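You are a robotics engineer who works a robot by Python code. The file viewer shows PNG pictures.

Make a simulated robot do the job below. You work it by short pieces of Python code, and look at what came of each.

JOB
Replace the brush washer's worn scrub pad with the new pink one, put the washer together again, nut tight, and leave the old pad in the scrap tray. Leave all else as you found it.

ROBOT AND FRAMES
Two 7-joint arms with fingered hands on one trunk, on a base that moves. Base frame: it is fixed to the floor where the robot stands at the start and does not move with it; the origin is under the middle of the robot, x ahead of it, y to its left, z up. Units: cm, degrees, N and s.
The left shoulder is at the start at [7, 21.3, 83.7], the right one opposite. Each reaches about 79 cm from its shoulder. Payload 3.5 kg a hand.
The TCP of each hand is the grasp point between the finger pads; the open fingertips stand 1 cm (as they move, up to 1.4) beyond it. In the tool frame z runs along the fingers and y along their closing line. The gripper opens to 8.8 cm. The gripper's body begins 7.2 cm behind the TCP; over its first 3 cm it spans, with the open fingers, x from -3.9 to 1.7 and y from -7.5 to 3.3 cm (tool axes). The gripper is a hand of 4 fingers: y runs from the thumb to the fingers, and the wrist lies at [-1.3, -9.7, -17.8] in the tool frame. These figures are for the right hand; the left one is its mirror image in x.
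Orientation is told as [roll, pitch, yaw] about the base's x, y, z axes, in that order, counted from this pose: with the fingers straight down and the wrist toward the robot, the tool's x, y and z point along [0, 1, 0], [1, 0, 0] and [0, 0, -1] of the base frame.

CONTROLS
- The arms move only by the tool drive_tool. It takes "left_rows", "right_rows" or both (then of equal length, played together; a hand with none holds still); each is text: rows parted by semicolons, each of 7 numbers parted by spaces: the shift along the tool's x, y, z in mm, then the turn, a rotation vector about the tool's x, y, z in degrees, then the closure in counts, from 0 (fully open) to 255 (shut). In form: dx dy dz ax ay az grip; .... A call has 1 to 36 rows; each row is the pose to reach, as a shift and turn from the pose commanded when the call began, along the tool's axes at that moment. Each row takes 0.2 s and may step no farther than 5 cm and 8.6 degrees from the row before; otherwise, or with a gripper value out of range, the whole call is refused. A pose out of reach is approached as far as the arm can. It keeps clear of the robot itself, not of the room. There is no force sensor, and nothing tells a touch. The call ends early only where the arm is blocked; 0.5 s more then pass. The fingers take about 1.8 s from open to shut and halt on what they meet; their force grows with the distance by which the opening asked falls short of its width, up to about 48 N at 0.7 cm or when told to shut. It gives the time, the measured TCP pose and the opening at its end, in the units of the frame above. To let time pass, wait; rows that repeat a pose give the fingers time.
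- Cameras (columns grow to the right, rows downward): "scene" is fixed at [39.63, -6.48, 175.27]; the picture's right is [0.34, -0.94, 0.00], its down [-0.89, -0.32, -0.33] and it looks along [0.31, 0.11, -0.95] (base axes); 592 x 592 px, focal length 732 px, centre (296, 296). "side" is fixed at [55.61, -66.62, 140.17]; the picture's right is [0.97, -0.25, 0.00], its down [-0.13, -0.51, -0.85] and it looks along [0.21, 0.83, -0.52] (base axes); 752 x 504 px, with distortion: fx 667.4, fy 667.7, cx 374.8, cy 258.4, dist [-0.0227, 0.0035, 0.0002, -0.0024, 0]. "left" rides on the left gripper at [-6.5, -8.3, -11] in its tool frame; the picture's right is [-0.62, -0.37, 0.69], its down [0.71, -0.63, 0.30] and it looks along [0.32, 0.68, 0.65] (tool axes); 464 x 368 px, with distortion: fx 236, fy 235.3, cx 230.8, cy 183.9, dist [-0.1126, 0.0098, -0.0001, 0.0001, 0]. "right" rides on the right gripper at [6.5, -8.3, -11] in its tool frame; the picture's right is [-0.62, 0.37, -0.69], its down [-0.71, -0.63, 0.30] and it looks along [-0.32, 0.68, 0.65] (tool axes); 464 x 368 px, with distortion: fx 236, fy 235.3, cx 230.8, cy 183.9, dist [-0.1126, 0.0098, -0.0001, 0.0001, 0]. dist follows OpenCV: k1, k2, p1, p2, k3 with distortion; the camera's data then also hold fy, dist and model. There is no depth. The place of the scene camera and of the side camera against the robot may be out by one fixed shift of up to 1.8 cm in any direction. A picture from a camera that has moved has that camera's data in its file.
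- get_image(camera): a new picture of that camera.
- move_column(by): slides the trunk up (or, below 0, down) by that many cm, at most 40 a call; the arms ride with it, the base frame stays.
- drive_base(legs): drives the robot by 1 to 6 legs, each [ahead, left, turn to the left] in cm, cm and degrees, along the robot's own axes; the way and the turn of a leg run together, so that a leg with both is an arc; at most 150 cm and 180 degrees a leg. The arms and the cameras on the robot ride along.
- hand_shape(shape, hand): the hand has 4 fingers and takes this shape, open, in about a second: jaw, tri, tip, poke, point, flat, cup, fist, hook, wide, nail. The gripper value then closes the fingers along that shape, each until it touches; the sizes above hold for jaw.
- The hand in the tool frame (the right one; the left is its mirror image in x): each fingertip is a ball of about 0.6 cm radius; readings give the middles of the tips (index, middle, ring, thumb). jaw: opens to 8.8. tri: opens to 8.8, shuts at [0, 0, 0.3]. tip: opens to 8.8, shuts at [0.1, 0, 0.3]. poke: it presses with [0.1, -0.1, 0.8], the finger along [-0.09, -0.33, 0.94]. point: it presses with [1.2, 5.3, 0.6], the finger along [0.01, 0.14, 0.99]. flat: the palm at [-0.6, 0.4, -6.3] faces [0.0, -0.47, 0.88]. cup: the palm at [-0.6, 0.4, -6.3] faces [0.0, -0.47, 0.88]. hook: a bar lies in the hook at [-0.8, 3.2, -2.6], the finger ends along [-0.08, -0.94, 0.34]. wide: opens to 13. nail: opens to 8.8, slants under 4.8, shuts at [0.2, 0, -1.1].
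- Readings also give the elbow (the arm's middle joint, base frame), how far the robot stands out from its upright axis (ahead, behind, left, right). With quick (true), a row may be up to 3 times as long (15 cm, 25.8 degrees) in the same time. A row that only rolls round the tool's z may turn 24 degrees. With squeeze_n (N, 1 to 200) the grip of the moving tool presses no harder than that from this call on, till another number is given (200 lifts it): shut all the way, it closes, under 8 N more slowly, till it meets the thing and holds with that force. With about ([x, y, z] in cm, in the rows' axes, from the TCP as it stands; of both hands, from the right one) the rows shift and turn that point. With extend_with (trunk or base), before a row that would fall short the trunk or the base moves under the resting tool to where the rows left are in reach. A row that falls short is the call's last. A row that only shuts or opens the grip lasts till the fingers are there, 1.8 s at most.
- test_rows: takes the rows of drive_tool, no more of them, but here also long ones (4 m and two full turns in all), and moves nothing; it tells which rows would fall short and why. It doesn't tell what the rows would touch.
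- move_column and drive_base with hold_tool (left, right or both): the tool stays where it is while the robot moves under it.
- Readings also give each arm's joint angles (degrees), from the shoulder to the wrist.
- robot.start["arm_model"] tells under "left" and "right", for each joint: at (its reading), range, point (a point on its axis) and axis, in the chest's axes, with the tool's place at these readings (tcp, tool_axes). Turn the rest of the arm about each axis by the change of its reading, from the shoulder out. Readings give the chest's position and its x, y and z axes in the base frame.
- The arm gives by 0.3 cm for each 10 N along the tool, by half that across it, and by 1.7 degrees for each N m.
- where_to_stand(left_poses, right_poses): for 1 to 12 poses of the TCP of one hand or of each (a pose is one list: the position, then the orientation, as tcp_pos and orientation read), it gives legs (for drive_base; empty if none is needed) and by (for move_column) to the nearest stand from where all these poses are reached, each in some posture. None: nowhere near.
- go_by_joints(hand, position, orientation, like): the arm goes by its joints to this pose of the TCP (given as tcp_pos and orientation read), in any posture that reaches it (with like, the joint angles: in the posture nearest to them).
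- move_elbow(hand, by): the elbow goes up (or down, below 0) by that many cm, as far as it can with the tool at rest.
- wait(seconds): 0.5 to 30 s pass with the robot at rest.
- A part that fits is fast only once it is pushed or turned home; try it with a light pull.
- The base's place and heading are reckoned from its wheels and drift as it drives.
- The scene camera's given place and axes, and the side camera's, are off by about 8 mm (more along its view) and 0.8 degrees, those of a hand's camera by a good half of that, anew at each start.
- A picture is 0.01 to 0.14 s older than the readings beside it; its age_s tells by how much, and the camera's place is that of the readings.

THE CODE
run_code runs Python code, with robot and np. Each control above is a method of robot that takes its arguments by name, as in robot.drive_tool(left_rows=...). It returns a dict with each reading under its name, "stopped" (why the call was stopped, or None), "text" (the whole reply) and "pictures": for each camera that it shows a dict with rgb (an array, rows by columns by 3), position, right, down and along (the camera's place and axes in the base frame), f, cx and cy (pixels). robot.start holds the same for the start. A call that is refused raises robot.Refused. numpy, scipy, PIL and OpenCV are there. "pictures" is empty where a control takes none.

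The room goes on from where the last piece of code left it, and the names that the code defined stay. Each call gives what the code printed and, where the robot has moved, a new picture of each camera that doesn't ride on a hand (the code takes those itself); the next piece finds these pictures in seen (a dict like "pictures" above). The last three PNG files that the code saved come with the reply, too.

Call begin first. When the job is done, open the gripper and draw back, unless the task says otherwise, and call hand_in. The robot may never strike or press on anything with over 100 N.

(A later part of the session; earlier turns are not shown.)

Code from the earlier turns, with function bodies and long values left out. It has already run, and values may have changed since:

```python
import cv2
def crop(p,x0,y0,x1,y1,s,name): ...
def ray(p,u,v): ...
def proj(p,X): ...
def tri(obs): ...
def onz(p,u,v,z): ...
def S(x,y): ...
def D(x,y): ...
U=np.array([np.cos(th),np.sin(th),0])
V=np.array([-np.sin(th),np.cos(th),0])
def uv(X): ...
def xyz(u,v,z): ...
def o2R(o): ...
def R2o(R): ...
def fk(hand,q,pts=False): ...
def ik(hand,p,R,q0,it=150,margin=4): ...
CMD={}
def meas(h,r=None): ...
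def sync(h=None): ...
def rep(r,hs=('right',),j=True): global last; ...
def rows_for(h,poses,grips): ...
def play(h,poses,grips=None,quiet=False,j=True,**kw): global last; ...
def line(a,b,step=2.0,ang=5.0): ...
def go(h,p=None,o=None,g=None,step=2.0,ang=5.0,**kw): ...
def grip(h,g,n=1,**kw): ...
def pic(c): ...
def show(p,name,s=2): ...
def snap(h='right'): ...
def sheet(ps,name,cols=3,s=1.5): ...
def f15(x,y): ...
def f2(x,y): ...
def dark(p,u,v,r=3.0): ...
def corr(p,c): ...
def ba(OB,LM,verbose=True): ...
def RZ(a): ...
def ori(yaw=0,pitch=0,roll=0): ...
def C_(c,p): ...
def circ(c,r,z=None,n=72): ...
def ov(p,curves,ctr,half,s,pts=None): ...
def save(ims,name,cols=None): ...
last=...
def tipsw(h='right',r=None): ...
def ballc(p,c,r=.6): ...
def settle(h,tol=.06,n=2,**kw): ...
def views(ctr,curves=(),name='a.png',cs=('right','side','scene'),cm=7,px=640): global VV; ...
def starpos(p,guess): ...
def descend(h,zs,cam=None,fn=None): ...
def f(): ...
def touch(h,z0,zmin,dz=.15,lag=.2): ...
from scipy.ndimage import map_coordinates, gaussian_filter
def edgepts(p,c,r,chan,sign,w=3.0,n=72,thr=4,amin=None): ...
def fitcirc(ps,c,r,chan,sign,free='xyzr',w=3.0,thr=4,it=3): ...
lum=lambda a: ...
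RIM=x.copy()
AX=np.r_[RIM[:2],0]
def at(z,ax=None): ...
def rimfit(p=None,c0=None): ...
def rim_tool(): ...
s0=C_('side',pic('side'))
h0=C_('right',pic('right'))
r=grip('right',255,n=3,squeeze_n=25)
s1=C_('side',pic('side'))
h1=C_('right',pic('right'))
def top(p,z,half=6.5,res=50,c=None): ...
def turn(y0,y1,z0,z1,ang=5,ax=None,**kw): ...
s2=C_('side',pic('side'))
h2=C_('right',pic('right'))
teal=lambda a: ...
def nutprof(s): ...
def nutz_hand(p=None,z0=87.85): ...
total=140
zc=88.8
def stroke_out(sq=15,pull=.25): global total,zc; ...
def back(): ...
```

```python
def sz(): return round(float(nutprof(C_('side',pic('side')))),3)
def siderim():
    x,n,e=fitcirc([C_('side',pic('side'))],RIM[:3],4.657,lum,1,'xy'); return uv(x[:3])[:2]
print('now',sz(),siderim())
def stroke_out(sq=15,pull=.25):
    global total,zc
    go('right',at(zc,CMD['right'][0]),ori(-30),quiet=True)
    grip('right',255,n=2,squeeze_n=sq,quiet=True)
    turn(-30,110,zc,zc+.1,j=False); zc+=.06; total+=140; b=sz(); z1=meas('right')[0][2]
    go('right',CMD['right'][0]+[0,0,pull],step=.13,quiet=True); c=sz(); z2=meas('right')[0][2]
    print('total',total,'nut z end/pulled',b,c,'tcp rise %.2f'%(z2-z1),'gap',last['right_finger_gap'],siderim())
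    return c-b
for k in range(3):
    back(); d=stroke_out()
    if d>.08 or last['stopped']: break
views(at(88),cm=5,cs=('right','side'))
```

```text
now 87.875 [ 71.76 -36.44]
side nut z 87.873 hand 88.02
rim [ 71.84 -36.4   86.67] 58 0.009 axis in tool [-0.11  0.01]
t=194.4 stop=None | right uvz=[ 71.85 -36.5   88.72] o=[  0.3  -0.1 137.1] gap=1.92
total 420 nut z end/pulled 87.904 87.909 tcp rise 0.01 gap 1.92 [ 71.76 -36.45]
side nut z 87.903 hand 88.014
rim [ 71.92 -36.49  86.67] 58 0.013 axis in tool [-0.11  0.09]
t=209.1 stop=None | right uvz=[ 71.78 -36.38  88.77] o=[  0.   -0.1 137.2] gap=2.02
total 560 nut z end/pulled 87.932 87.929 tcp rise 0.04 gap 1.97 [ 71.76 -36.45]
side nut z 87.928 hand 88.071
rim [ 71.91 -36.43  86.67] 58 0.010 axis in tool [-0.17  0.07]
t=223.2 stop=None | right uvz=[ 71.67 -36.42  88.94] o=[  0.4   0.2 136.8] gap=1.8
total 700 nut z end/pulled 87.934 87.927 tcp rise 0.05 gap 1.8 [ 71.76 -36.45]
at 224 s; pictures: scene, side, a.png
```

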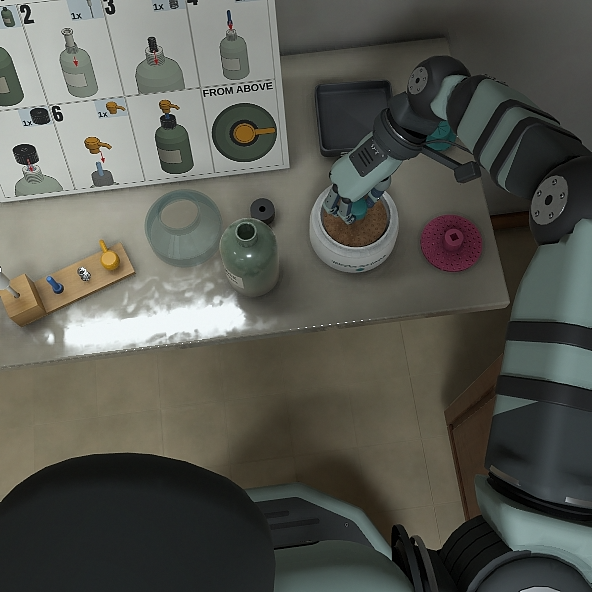

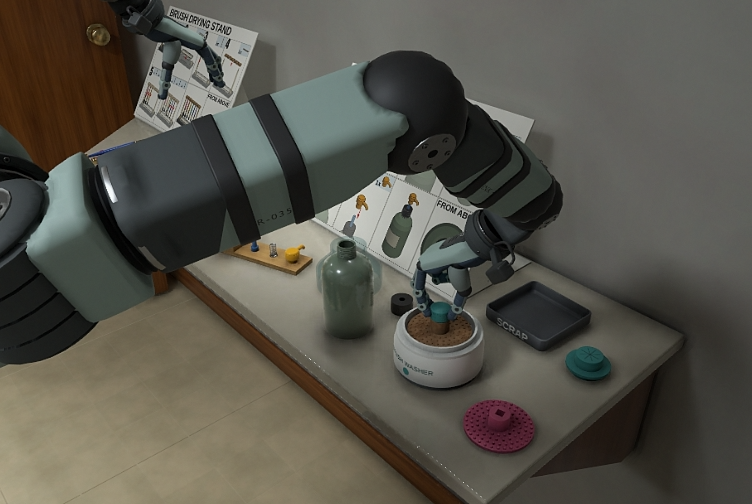

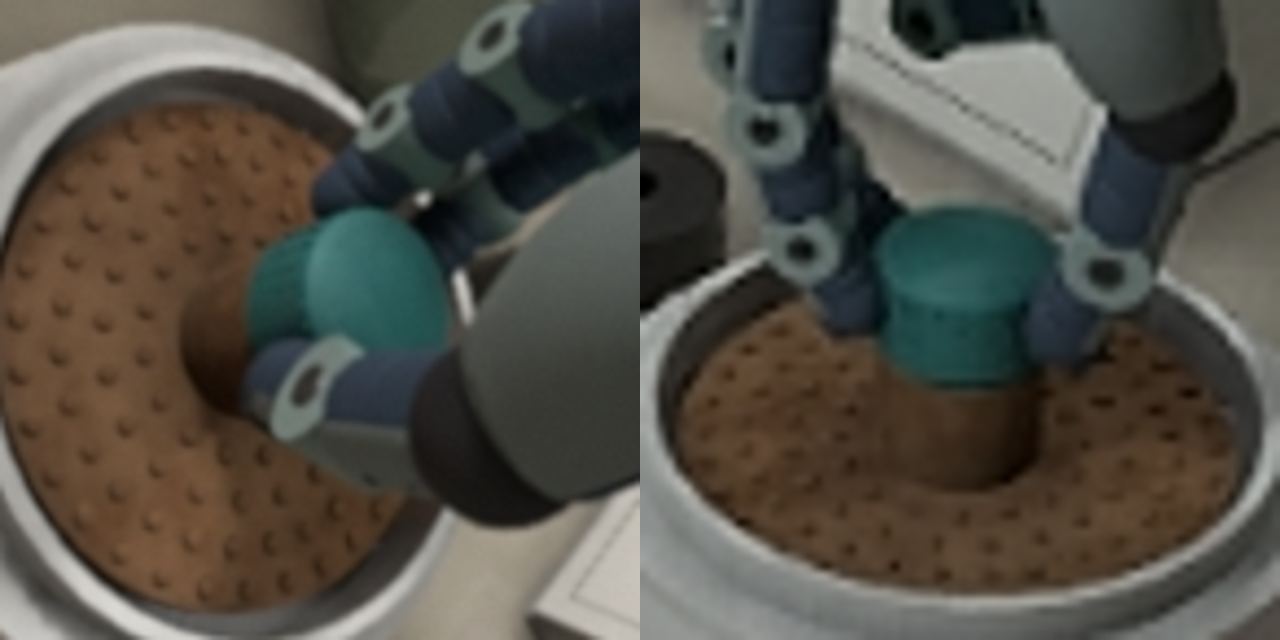

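```python
def nuttop(s,zlo=88.6,zhi=92):
    zs=np.arange(zlo,zhi,.01); d=s['position']-at(88); d[2]=0; d/=np.linalg.norm(d); sidev=np.cross(d,[0,0,1]); g=teal(s['rgb'].astype(float)); pr=0
    for o in np.linspace(-.35,.35,9):
        q=proj(s,np.array([at(z)-d*1.42+sidev*o for z in zs])); pr=pr+map_coordinates(g,[q[:,1],q[:,0]],order=1)/9
    gr=-gaussian_filter(pr,5,order=1); k=gr.argmax(); m=(np.abs(zs-zs[k])<.35)*np.clip(gr,0,None)**2
    return (zs*m).sum()/m.sum()
def sz(n=2): return round(float(np.mean([nuttop(C_('side',pic('side'))) for _ in range(n)])),3)
def back():
    go('right',at(zc,CMD['right'][0]),quiet=True); grip('right',130,n=2,quiet=True); a=sz(); turn(110,-30,zc,zc,ang=10,quiet=True)
    print('released top z',a,sz())
print([round(nuttop(s),3) for s in (s0,s1,s2)],sz())
for k in range(3):
    back(); d=stroke_out()
    if d>.08 or last['stopped']: break
views(at(88),cm=5,cs=('right','side'))
```

```text
[np.float64(88.904), np.float64(89.093), np.float64(88.97)] 89.267
released top z 89.274 89.126
t=237.4 stop=None | right uvz=[ 71.95 -36.45  89.03] o=[  0.2  -0.1 137. ] gap=1.76
total 840 nut z end/pulled 89.286 89.294 tcp rise 0.05 gap 1.73 [ 71.76 -36.45]
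released top z 89.289 89.22
t=253.1 stop=None | right uvz=[ 71.68 -36.58  88.88] o=[  0.4   0.2 137. ] gap=2.07
total 980 nut z end/pulled 89.329 89.324 tcp rise 0.04 gap 2.07 [ 71.76 -36.45]
released top z 89.327 89.246
t=267.6 stop=None | right uvz=[ 71.84 -36.43  88.96] o=[  0.1  -0.1 137.4] gap=1.71
total 1120 nut z end/pulled 89.373 89.376 tcp rise 0.04 gap 1.7 [ 71.76 -36.44]
at 268 s; pictures: scene, side, a.png
```

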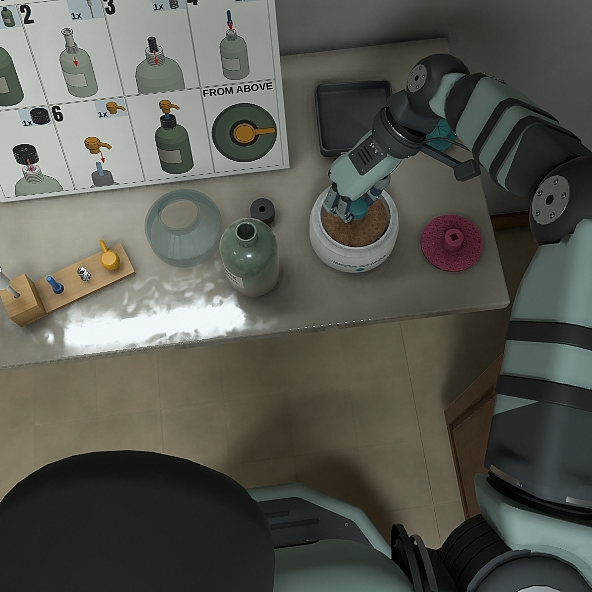

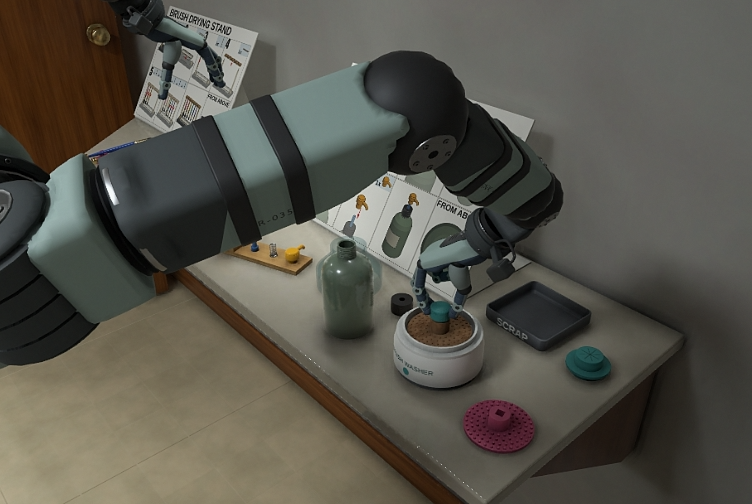

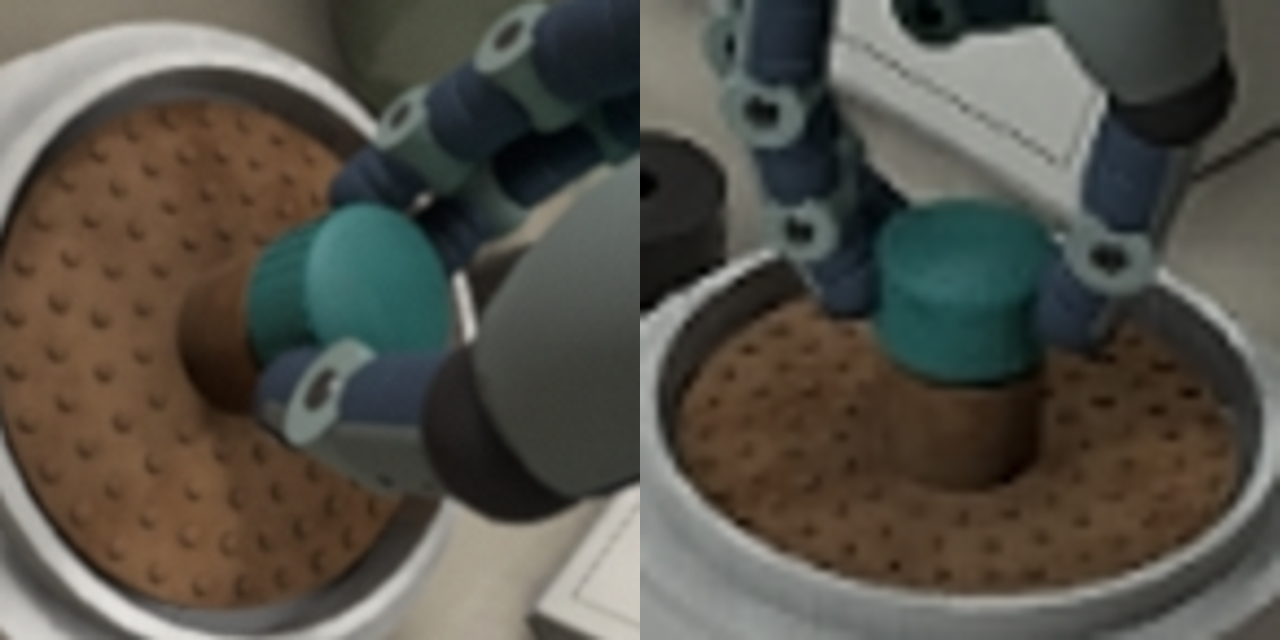

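```python
for k in range(5):
    zc-=.02
    back(); d=stroke_out()
    if d>.08 or last['stopped']: break
views(at(88),cm=5,cs=('right','side'))
```

```text
released top z 89.373 89.267
t=282.1 stop=None | right uvz=[ 71.87 -36.47  89.1 ] o=[  0.1   0.1 137.1] gap=1.86
total 1260 nut z end/pulled 89.411 89.405 tcp rise 0.06 gap 1.84 [ 71.76 -36.44]
released top z 89.409 89.353
t=296.8 stop=None | right uvz=[ 71.79 -36.39  89.04] o=[  0.3  -0.1 137. ] gap=1.87
total 1400 nut z end/pulled 89.435 89.439 tcp rise 0.21 gap 1.87 [ 71.76 -36.44]
released top z 89.439 89.335
t=311.3 stop=None | right uvz=[ 71.83 -36.44  89.35] o=[  0.1   0.1 137.5] gap=2.0
total 1540 nut z end/pulled 89.655 89.982 tcp rise 0.12 gap 1.99 [ 71.76 -36.44]
at 312 s; pictures: scene, side, a.png
```

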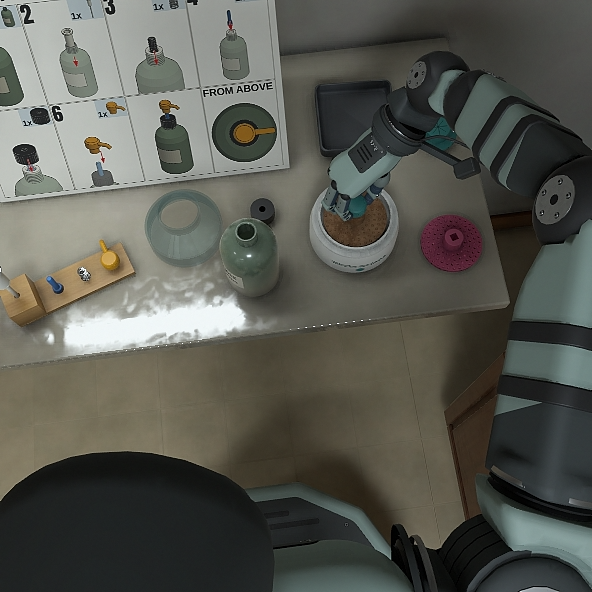

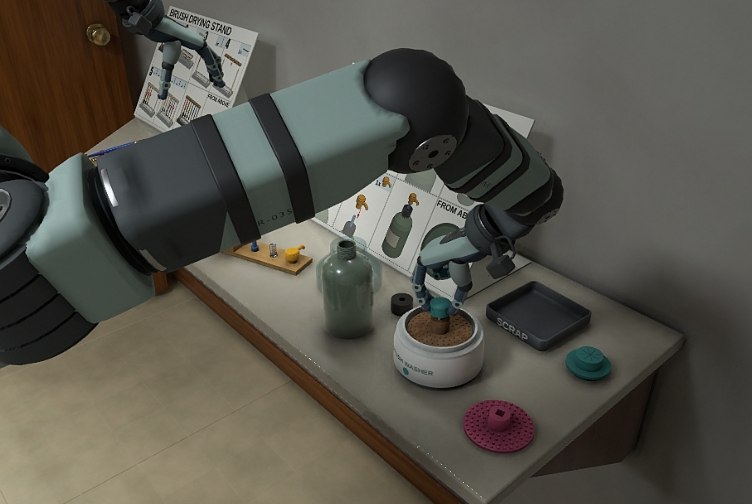

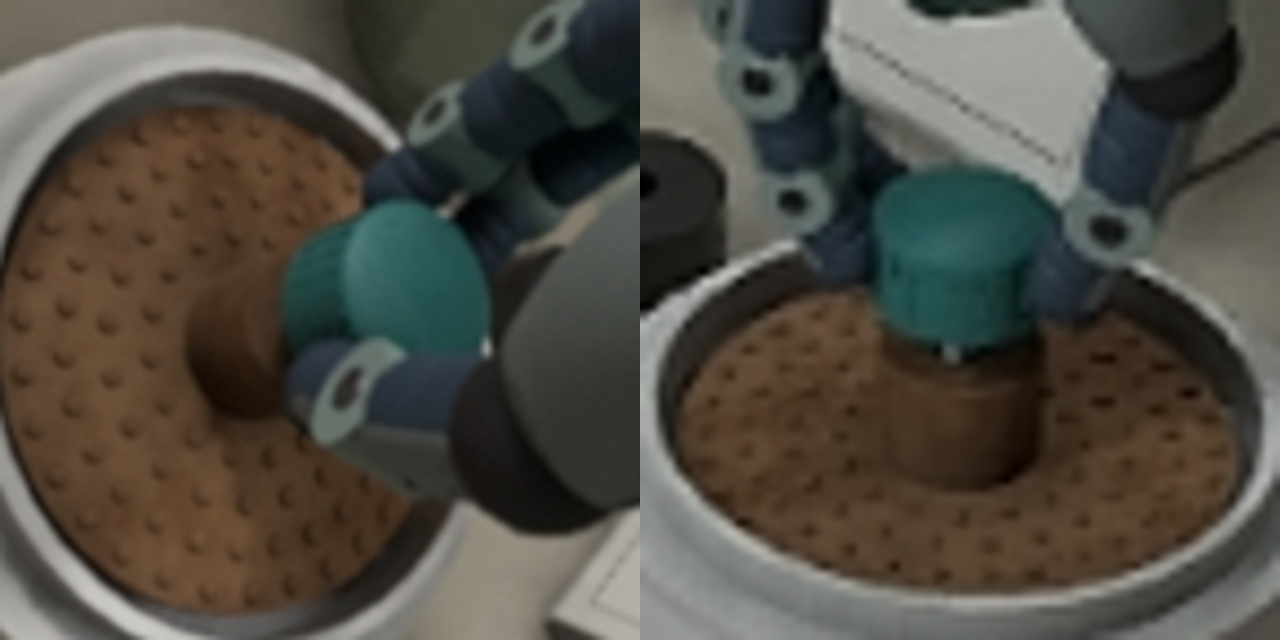

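```python
go('right',CMD['right'][0]+[0,0,1.2],step=.3); go('right',CMD['right'][0]+[0,0,2.5],step=.8)
t,R=meas('right'); print(last['right_fingertips'])
views(at(90.5),[circ(t,1.42,t[2]+.75),circ(t,1.42,t[2]-.75)],cm=5,cs=('right','side'),px=800)
```

```text
t=313.4 stop=None | right uvz=[ 71.92 -36.47  90.72] o=[  0.2   0.1 137.2] gap=2.0 q=[ 114   23   21   70   -8  -64 -111]
t=315.4 stop=None | right uvz=[ 71.9  -36.24  93.14] o=[  0.3   0.1 137.2] gap=2.01 q=[ 117   23   22   71   -8  -66 -109]
[[0.79, 1.47, 0.22], [-0.77, 1.66, 0.26], [-2.22, -0.34, -5.63], [0.01, -1.72, 0.26]]
at 315 s; pictures: scene, side, a.png
```

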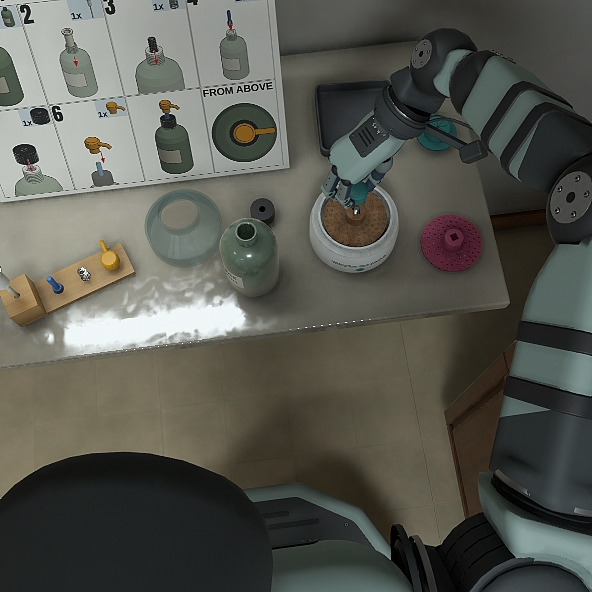

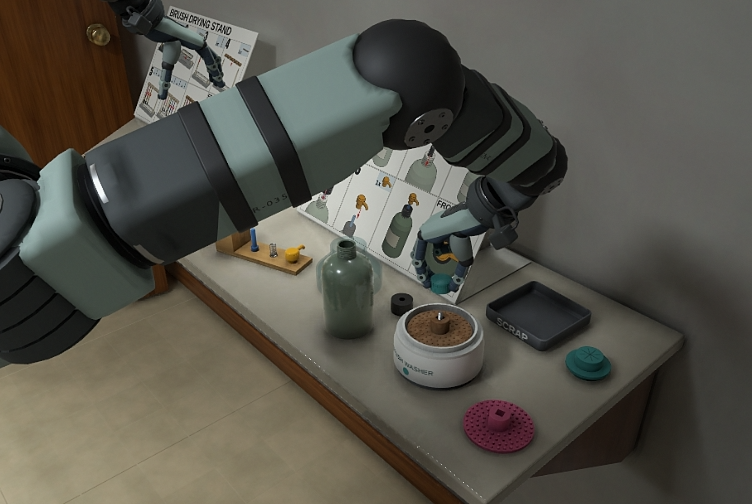

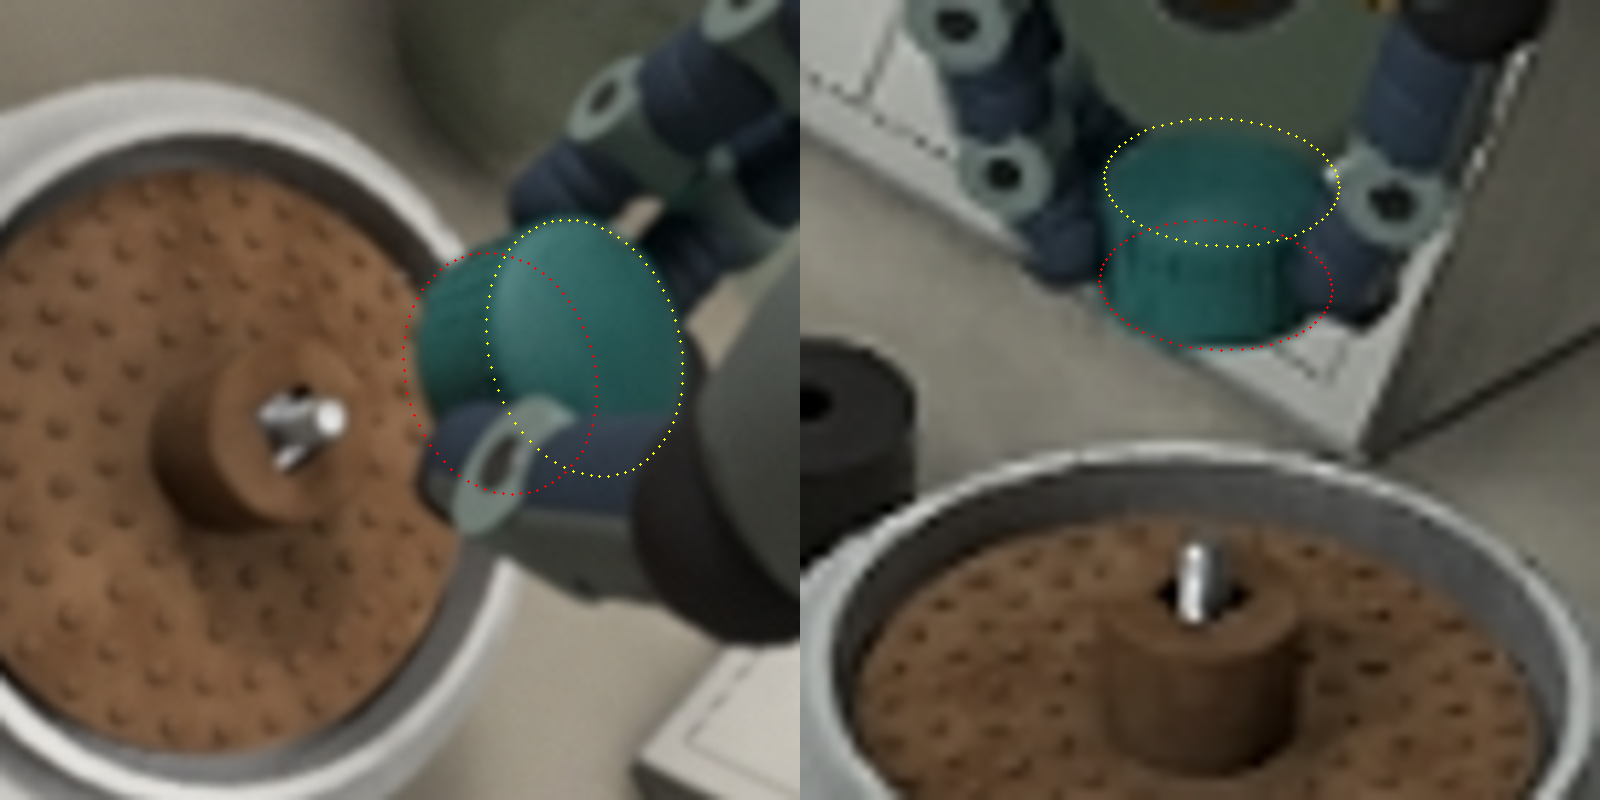

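```python
NB=xyz(77.6,-50,80.1)
go('right',at(94),ori(40),ang=8)
go('right',NB+[0,0,12],ori(0),ang=6)
go('right',NB+[0,0,2],step=1.5)
zc_=touch('right',81.45,80.5,dz=.12,lag=.18); print(zc_)
views(NB+[0,0,1],cm=5)
```

```text
t=317.5 stop=None | right uvz=[ 71.86 -36.24  93.89] o=[-0.1  0.1 67.2] gap=2.01 q=[131  37  28 105  14  -7 -63]
t=319.7 stop=None | right uvz=[ 77.66 -49.82  92.19] o=[-0.2  0.  27. ] gap=1.98 q=[127  40  26  93  25   3 -40]
t=321.6 stop=None | right uvz=[ 77.79 -49.95  82.08] o=[-0.3  0.  27.1] gap=2.06 q=[110  39  27  86  15  10 -42]
start off -0.16
cmd 81.33 [ 77.8  -50.06  81.32] [-0.3, 0.0, 27.0] 2.06 lag 0.15
cmd 81.21 [ 77.63 -50.08  81.12] [-0.3, 0.0, 27.0] 2.06 lag 0.07
cmd 81.09 [ 77.65 -50.05  81.11] [-0.3, -0.1, 27.0] 2.08 lag 0.18
81.27
at 324 s; pictures: scene, side, a.png
```

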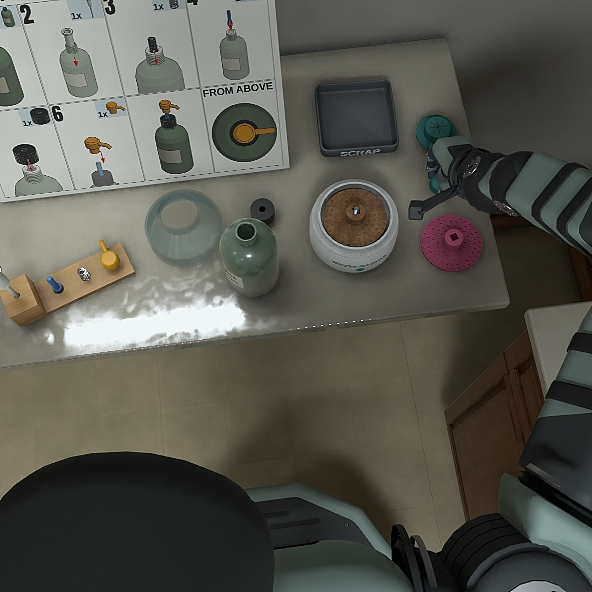

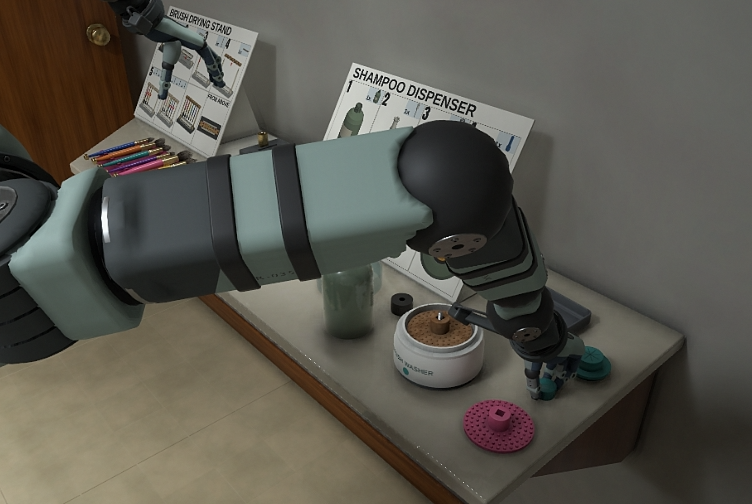

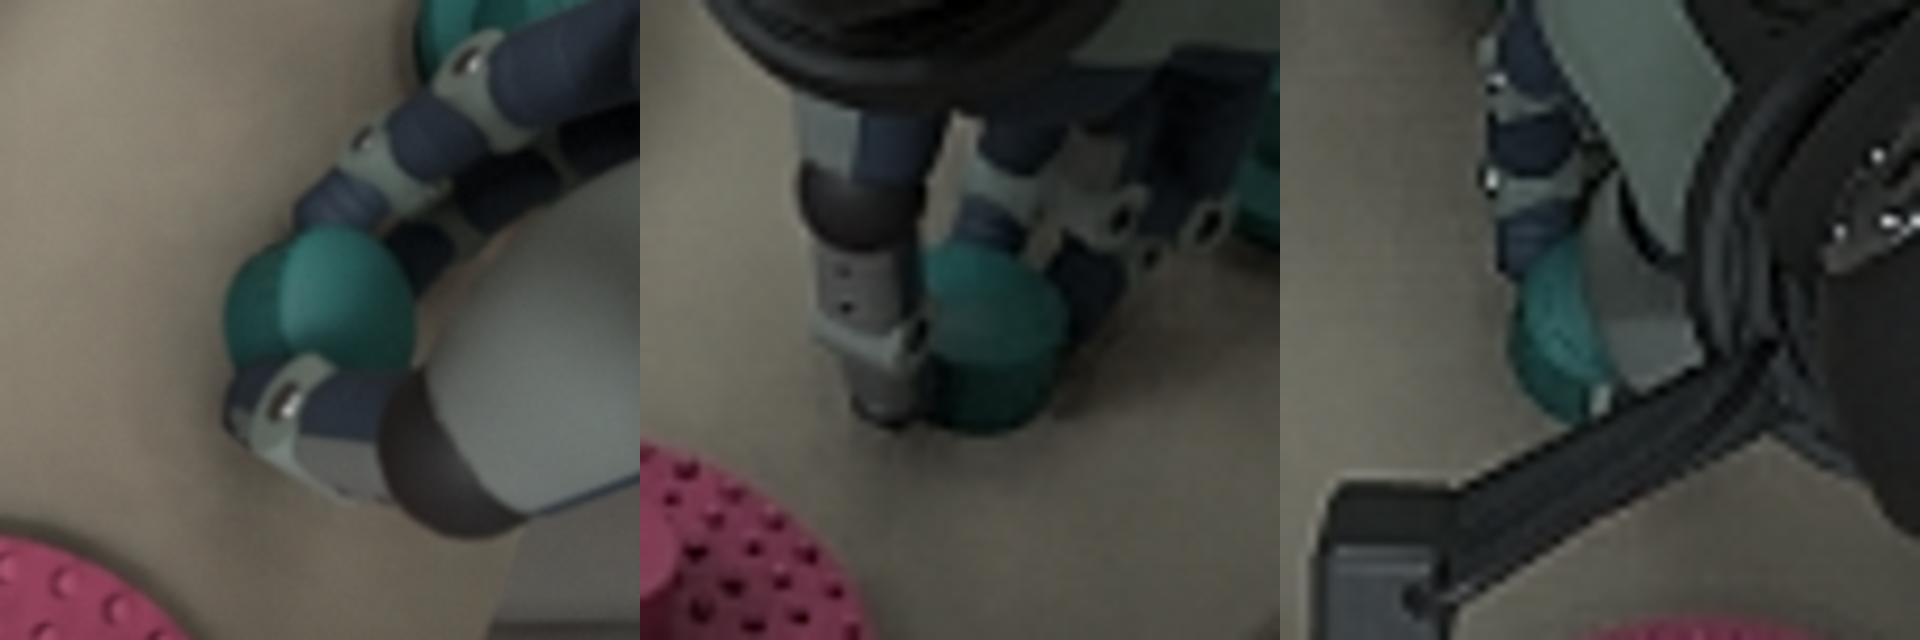

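```python
descend('right',[80.97,80.85,80.73])
```

```text
cmd 80.97 [ 77.64 -49.97  81.07] [-0.3, -0.2, 27.1] 2.08 [ 0.71  1.53  0.31 -0.8   1.62  0.3  -0.05 -1.68  0.16] 
cmd 80.85 [ 77.67 -49.97  81.05] [-0.3, -0.2, 27.1] 2.09 [ 0.71  1.53  0.31 -0.79  1.61  0.17 -0.05 -1.68  0.16] 
cmd 80.73 [ 77.68 -49.96  81.03] [-0.3, -0.3, 27.1] 2.09 [ 0.71  1.53  0.31 -0.79  1.61  0.17 -0.05 -1.68  0.16]
at 325 s; pictures: scene, side
```

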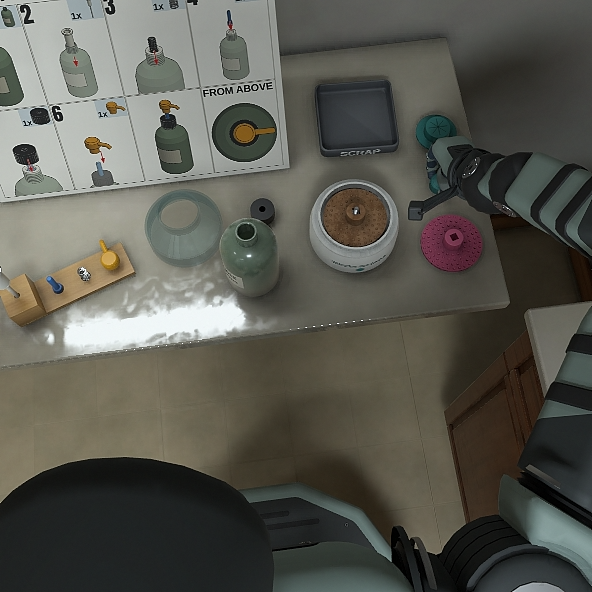

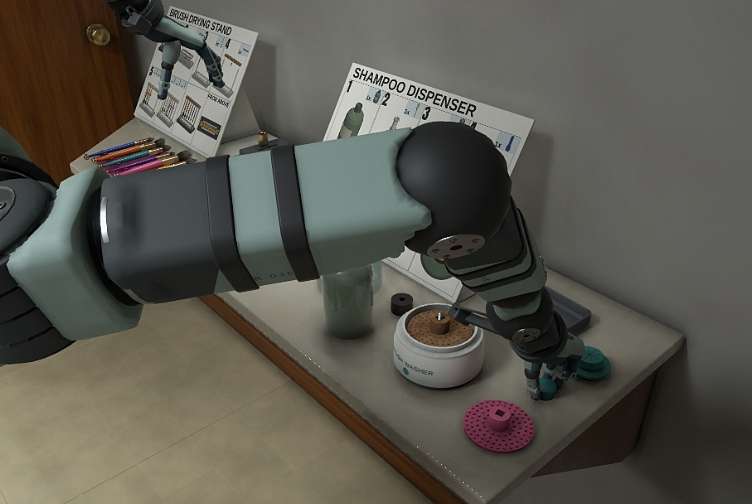

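```python
descend('right',[81.12]); NUT_PUT=meas('right')
grip('right',140,n=2)
go('right',CMD['right'][0]+[0,0,2.5],step=.8); views(NB+[0,0,1],cm=5,name='b.png')
go('right',NB+[0,0,12],g=100)
OV=[]
go('right',at(92),ori(0)); OV.append(snap())
for y in (50,100): go('right',at(92),ori(y),ang=8); OV.append(snap())
go('right',at(92),ori(0),ang=8)
go('right',at(93)+xyz(-1,-3,0),ori(0,20,-15),ang=6); OV.append(snap())
OV=[C_('right',p) for p in OV]
save([top(p,87.75,half=1.6,res=150) for p in OV],'a.png')
```

```text
cmd 81.12 [ 77.66 -49.97  81.07] [-0.3, -0.1, 27.2] 2.09 [ 0.71  1.53  0.31 -0.74  1.55  0.32 -0.05 -1.68  0.16] 
t=327.2 stop=None | right uvz=[ 77.58 -49.97  81.02] o=[-0.4  0.  27.2] gap=4.05 q=[108  39  27  85  14  10 -42]
t=328.4 stop=None | right uvz=[ 77.54 -50.04  83.42] o=[-0.4  0.  27.2] gap=4.05 q=[113  39  26  88  17   9 -42]
t=329.7 stop=None | right uvz=[ 77.47 -49.74  92.08] o=[-0.3  0.  27.2] gap=5.21 q=[127  40  25  93  25   3 -40]
t=331.9 stop=None | right uvz=[ 71.84 -36.34  91.73] o=[-0.4  0.  27.2] gap=5.21 q=[128  28  34 112  37  17 -15]
t=333.7 stop=None | right uvz=[ 71.84 -36.28  91.74] o=[ 0.   0.1 77.1] gap=5.21 q=[126  38  28 101  10 -13 -74]
t=335.5 stop=None | right uvz=[ 71.92 -36.33  91.87] o=[  0.    0.3 127.4] gap=5.21 q=[ 118   26   23   76   -4  -57 -106]
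t=338.6 stop=None | right uvz=[ 71.91 -36.18  91.86] o=[-0.1 -0.1 27. ] gap=5.21 q=[127  28  36 112  38  18 -16]
t=340.1 stop=None | right uvz=[ 70.84 -39.11  92.91] o=[-15.   20.   27.2] gap=5.21 q=[128  16  34  96  50 -11 -25]
at 340 s; pictures: scene, side, b.png, a.png
```

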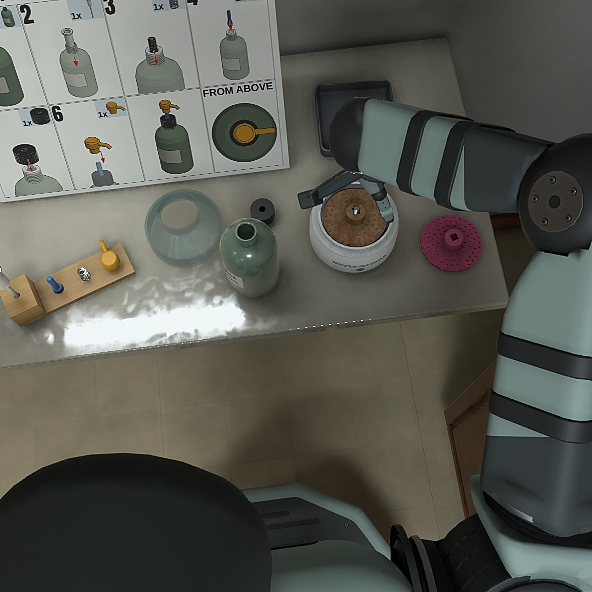

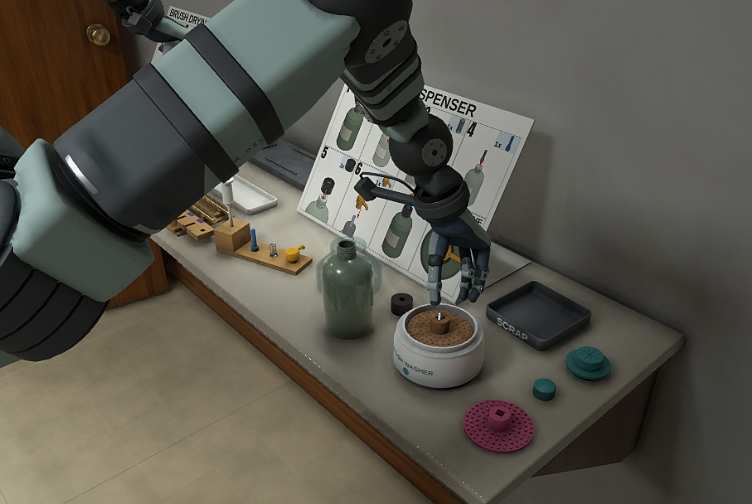

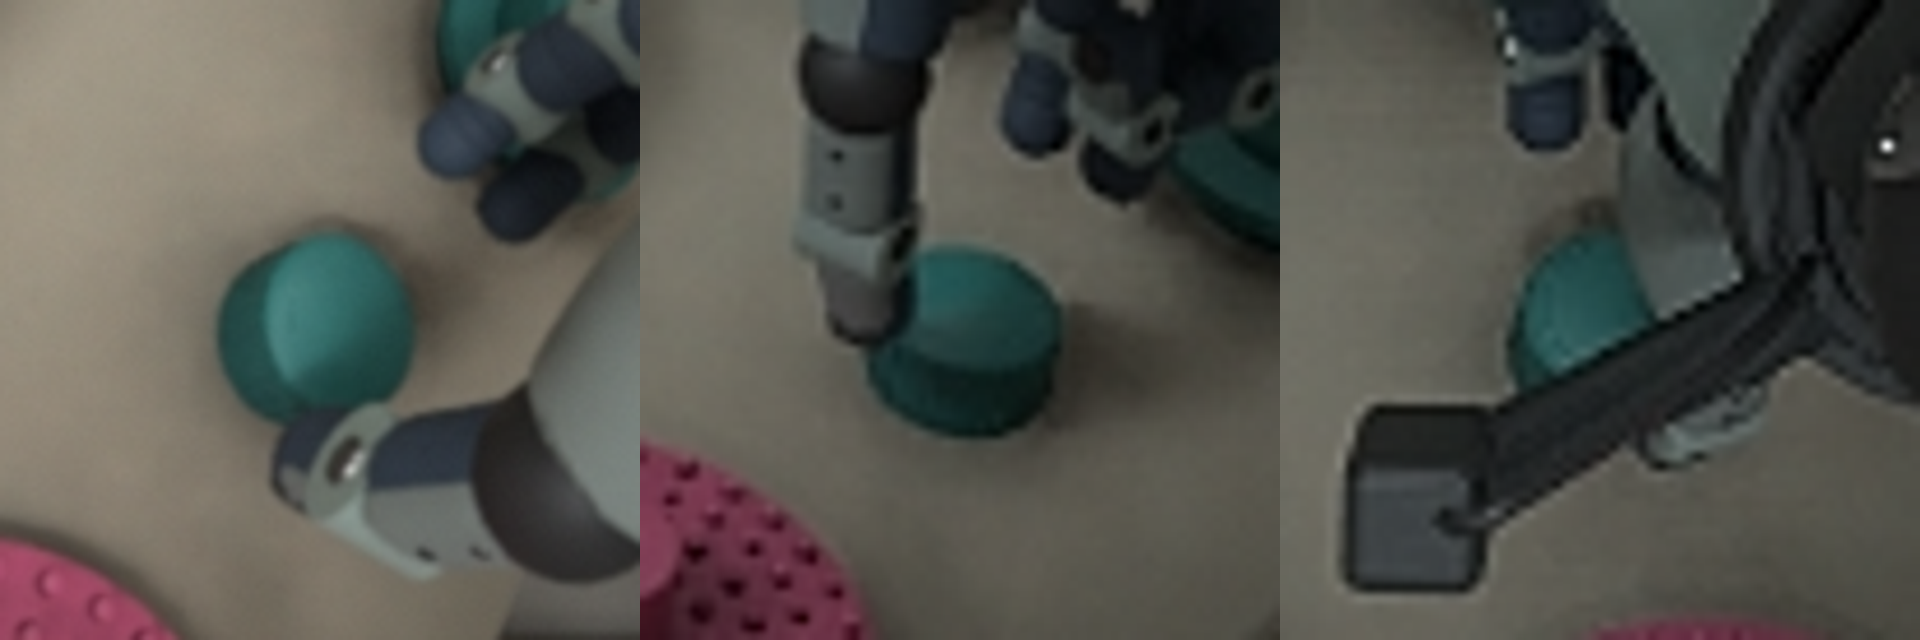

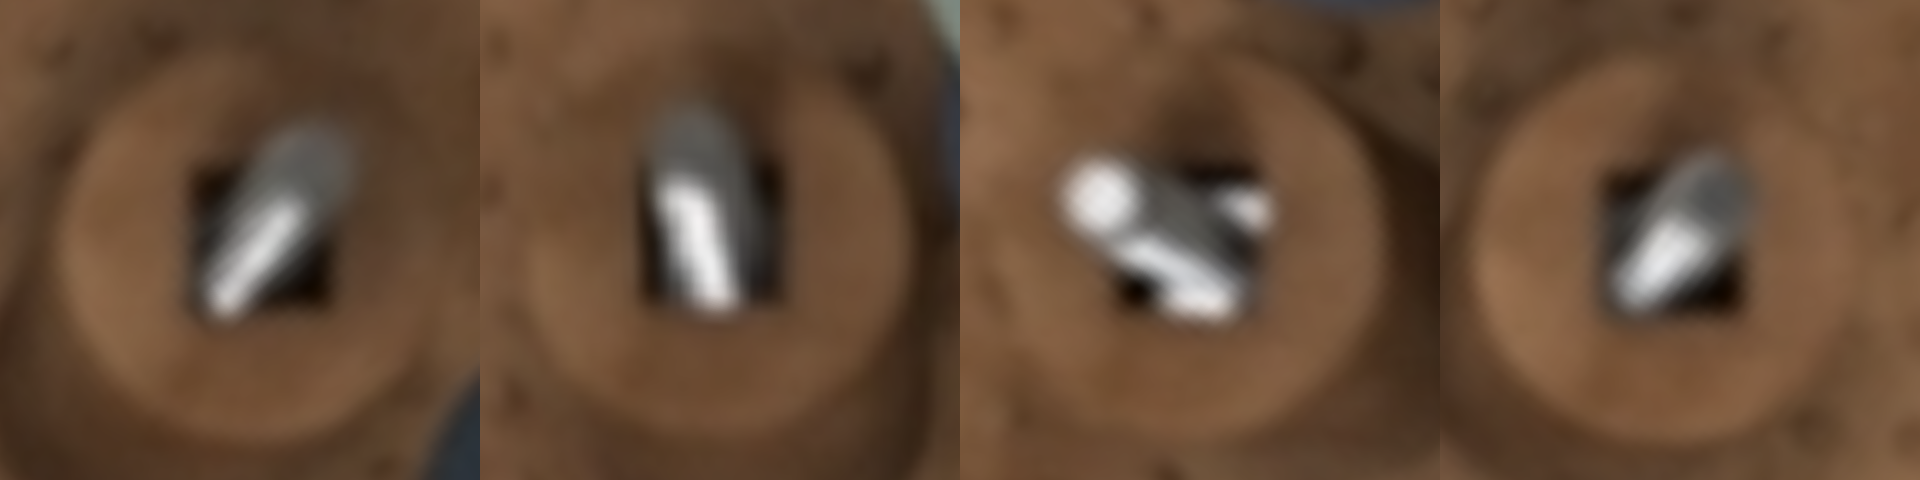

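```python
AX=xyz(71.85,-36.39,0)
go('right',at(91),ori(0),g=135,ang=6); sync('right'); go('right',at(87.25),ori(0),step=.8)
c=rim_tool(); t,R=meas('right'); e=np.r_[c[:2]-t[:2],0]
if np.linalg.norm(e)>.06: go('right',CMD['right'][0]+e); rim_tool()
r=grip('right',255,n=2,squeeze_n=12); print(r['right_fingertips']); rim_tool()
OLD_TCP=meas('right'); old0=C_('right',pic('right')); old0['tcp']=OLD_TCP
for k in range(3): go('right',CMD['right'][0]+[0,0,.4],step=.2,j=False)
views(at(87),cm=6,cs=('right','side'),px=800)
```

```text
t=341.6 stop=None | right uvz=[ 71.78 -36.36  90.9 ] o=[-0.2 -0.1 26.9] gap=4.03 q=[126  28  35 112  37  19 -16]
t=343.2 stop=None | right uvz=[ 71.8  -36.36  87.19] o=[ 0.2  0.  27.4] gap=4.1 q=[120  28  34 110  32  23 -18]
rim [ 71.8  -36.4   86.67] 59 0.008 axis in tool [-0.04  0.  ]
t=345.1 stop=None | right uvz=[ 71.94 -36.32  87.13] o=[ 0.   0.2 27.3] gap=1.93 q=[120  28  34 110  33  23 -18]
[[0.69, 1.48, 0.3], [-0.75, 1.49, 0.42], [-2.0, -0.7, -5.08], [0.03, -1.82, 0.22]]
rim [ 71.8  -36.36  86.67] 53 0.006 axis in tool [-0.04 -0.14]
t=345.8 stop=None | right uvz=[ 71.84 -36.33  87.67] o=[ 0.   0.1 27.3] gap=1.93
t=346.6 stop=None | right uvz=[ 71.98 -36.32  87.93] o=[ 0.   0.2 27.3] gap=1.94
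t=347.4 stop=None | right uvz=[ 71.9  -36.27  88.55] o=[ 0.   0.2 27.3] gap=1.94
at 347 s; pictures: scene, side, a.png
```

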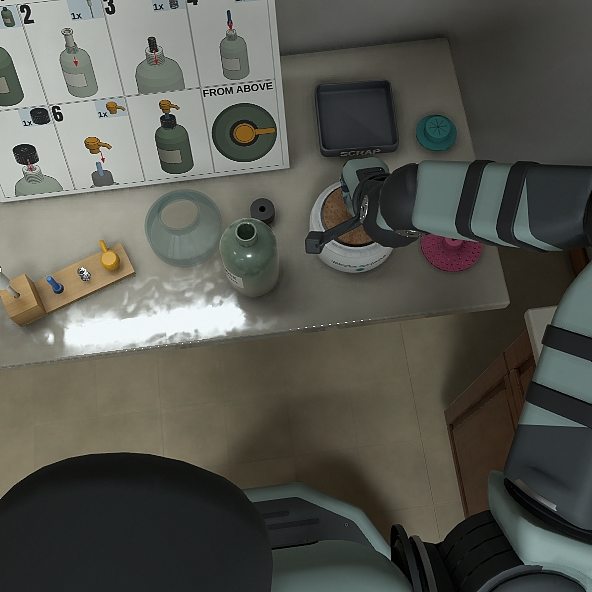

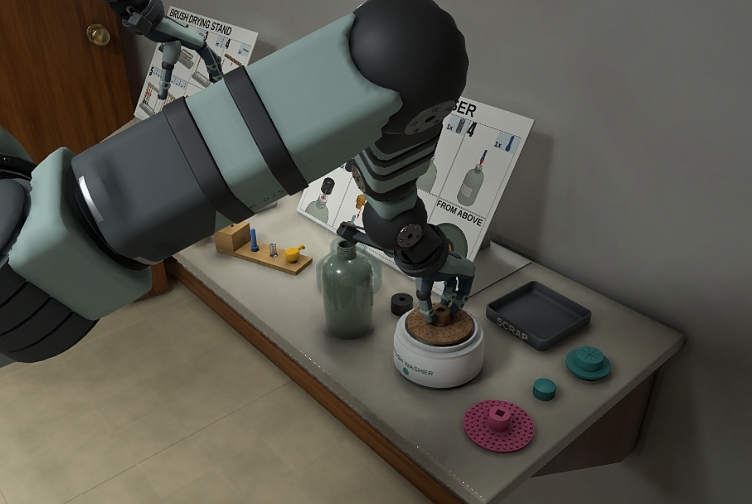

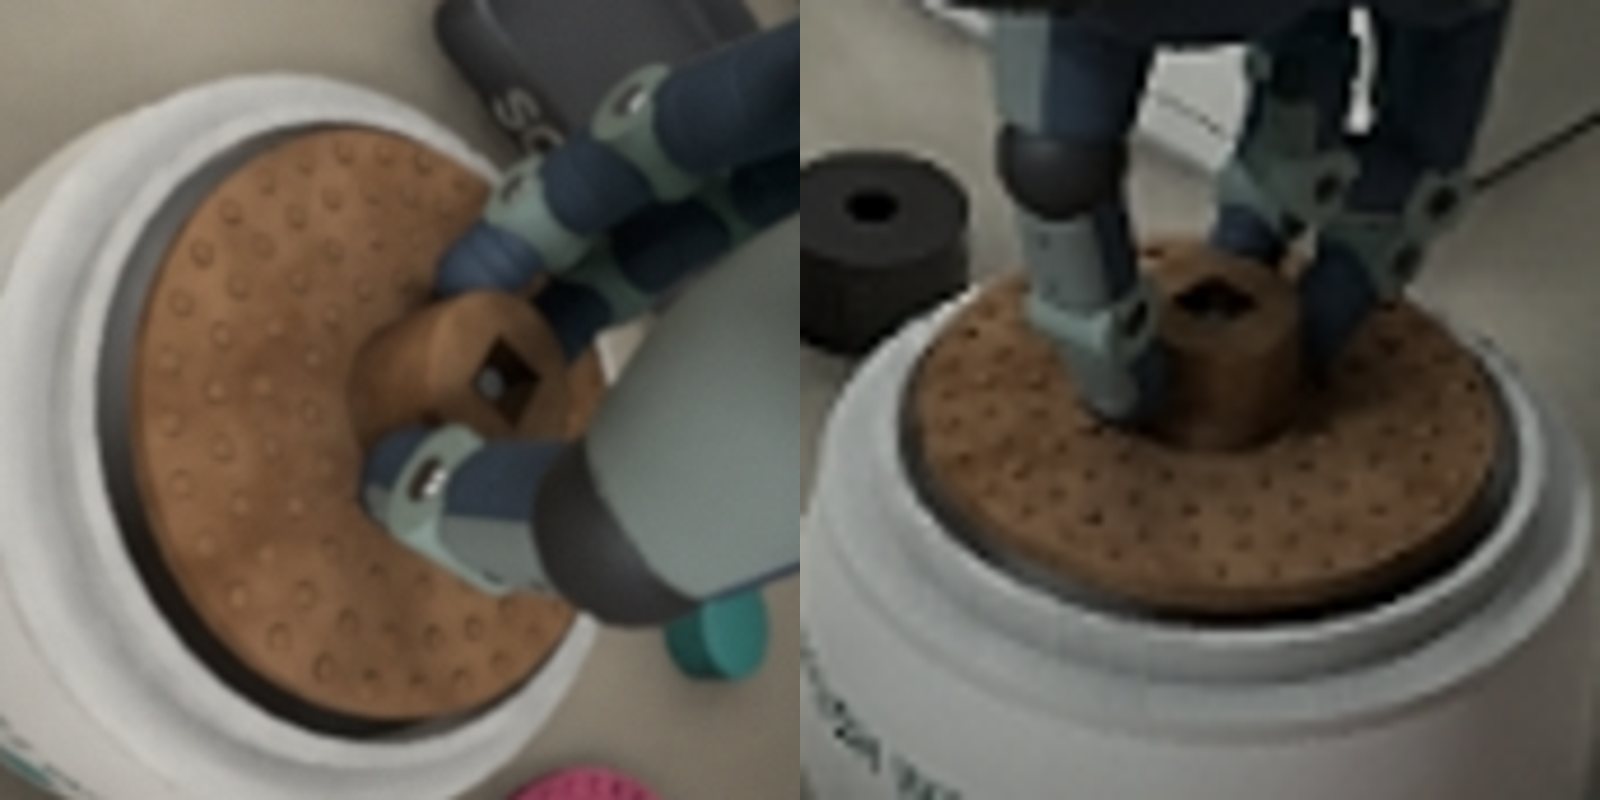

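```python
go('right',CMD['right'][0]+[0,0,2.8],step=.3); go('right',CMD['right'][0]+[0,0,2],step=1)
TB=xyz(89.8,-39.8,80.2)
print(robot.test_rows(right_rows=rows_for('right',[(TB+[0,0,12],ori(0)),(TB+[0,0,2],ori(0))],[255]*2))['text'])
go('right',TB+[0,0,12],step=1.5); go('right',TB+[0,0,5.5],step=1.2)
t,R=meas('right')
views(TB+[0,0,1.5],[circ(t,4.25,t[2]-1.45),circ(t,4.25,82.3),circ(t,4.25,80.5)],cm=9)
```

```text
t=349.7 stop=None | right uvz=[ 72.01 -36.27  91.24] o=[ 0.1  0.2 27.3] gap=1.87 q=[127  28  35 112  36  18 -16]
t=350.6 stop=None | right uvz=[ 71.98 -36.31  93.16] o=[ 0.   0.2 27.3] gap=1.87 q=[129  29  36 112  38  16 -16]
every row is in reach
right fingertips at the last pose, as now bent (base frame): [[99.0, 6.9, 81.8], [99.7, 5.7, 81.7], [98.8, 3.6, 87.6], [96.5, 4.8, 81.9]]
t=353.8 stop=None | right uvz=[ 89.89 -39.6   92.06] o=[ 0.   0.2 27.3] gap=1.77 q=[107  13  33  52  27 -15 -32]
t=356.0 stop=None | right uvz=[ 89.9 -39.7  85.8] o=[ 0.   0.1 27.3] gap=1.75 q=[ 99  12  32  47  23 -12 -32]
at 356 s; pictures: scene, side, a.png
```

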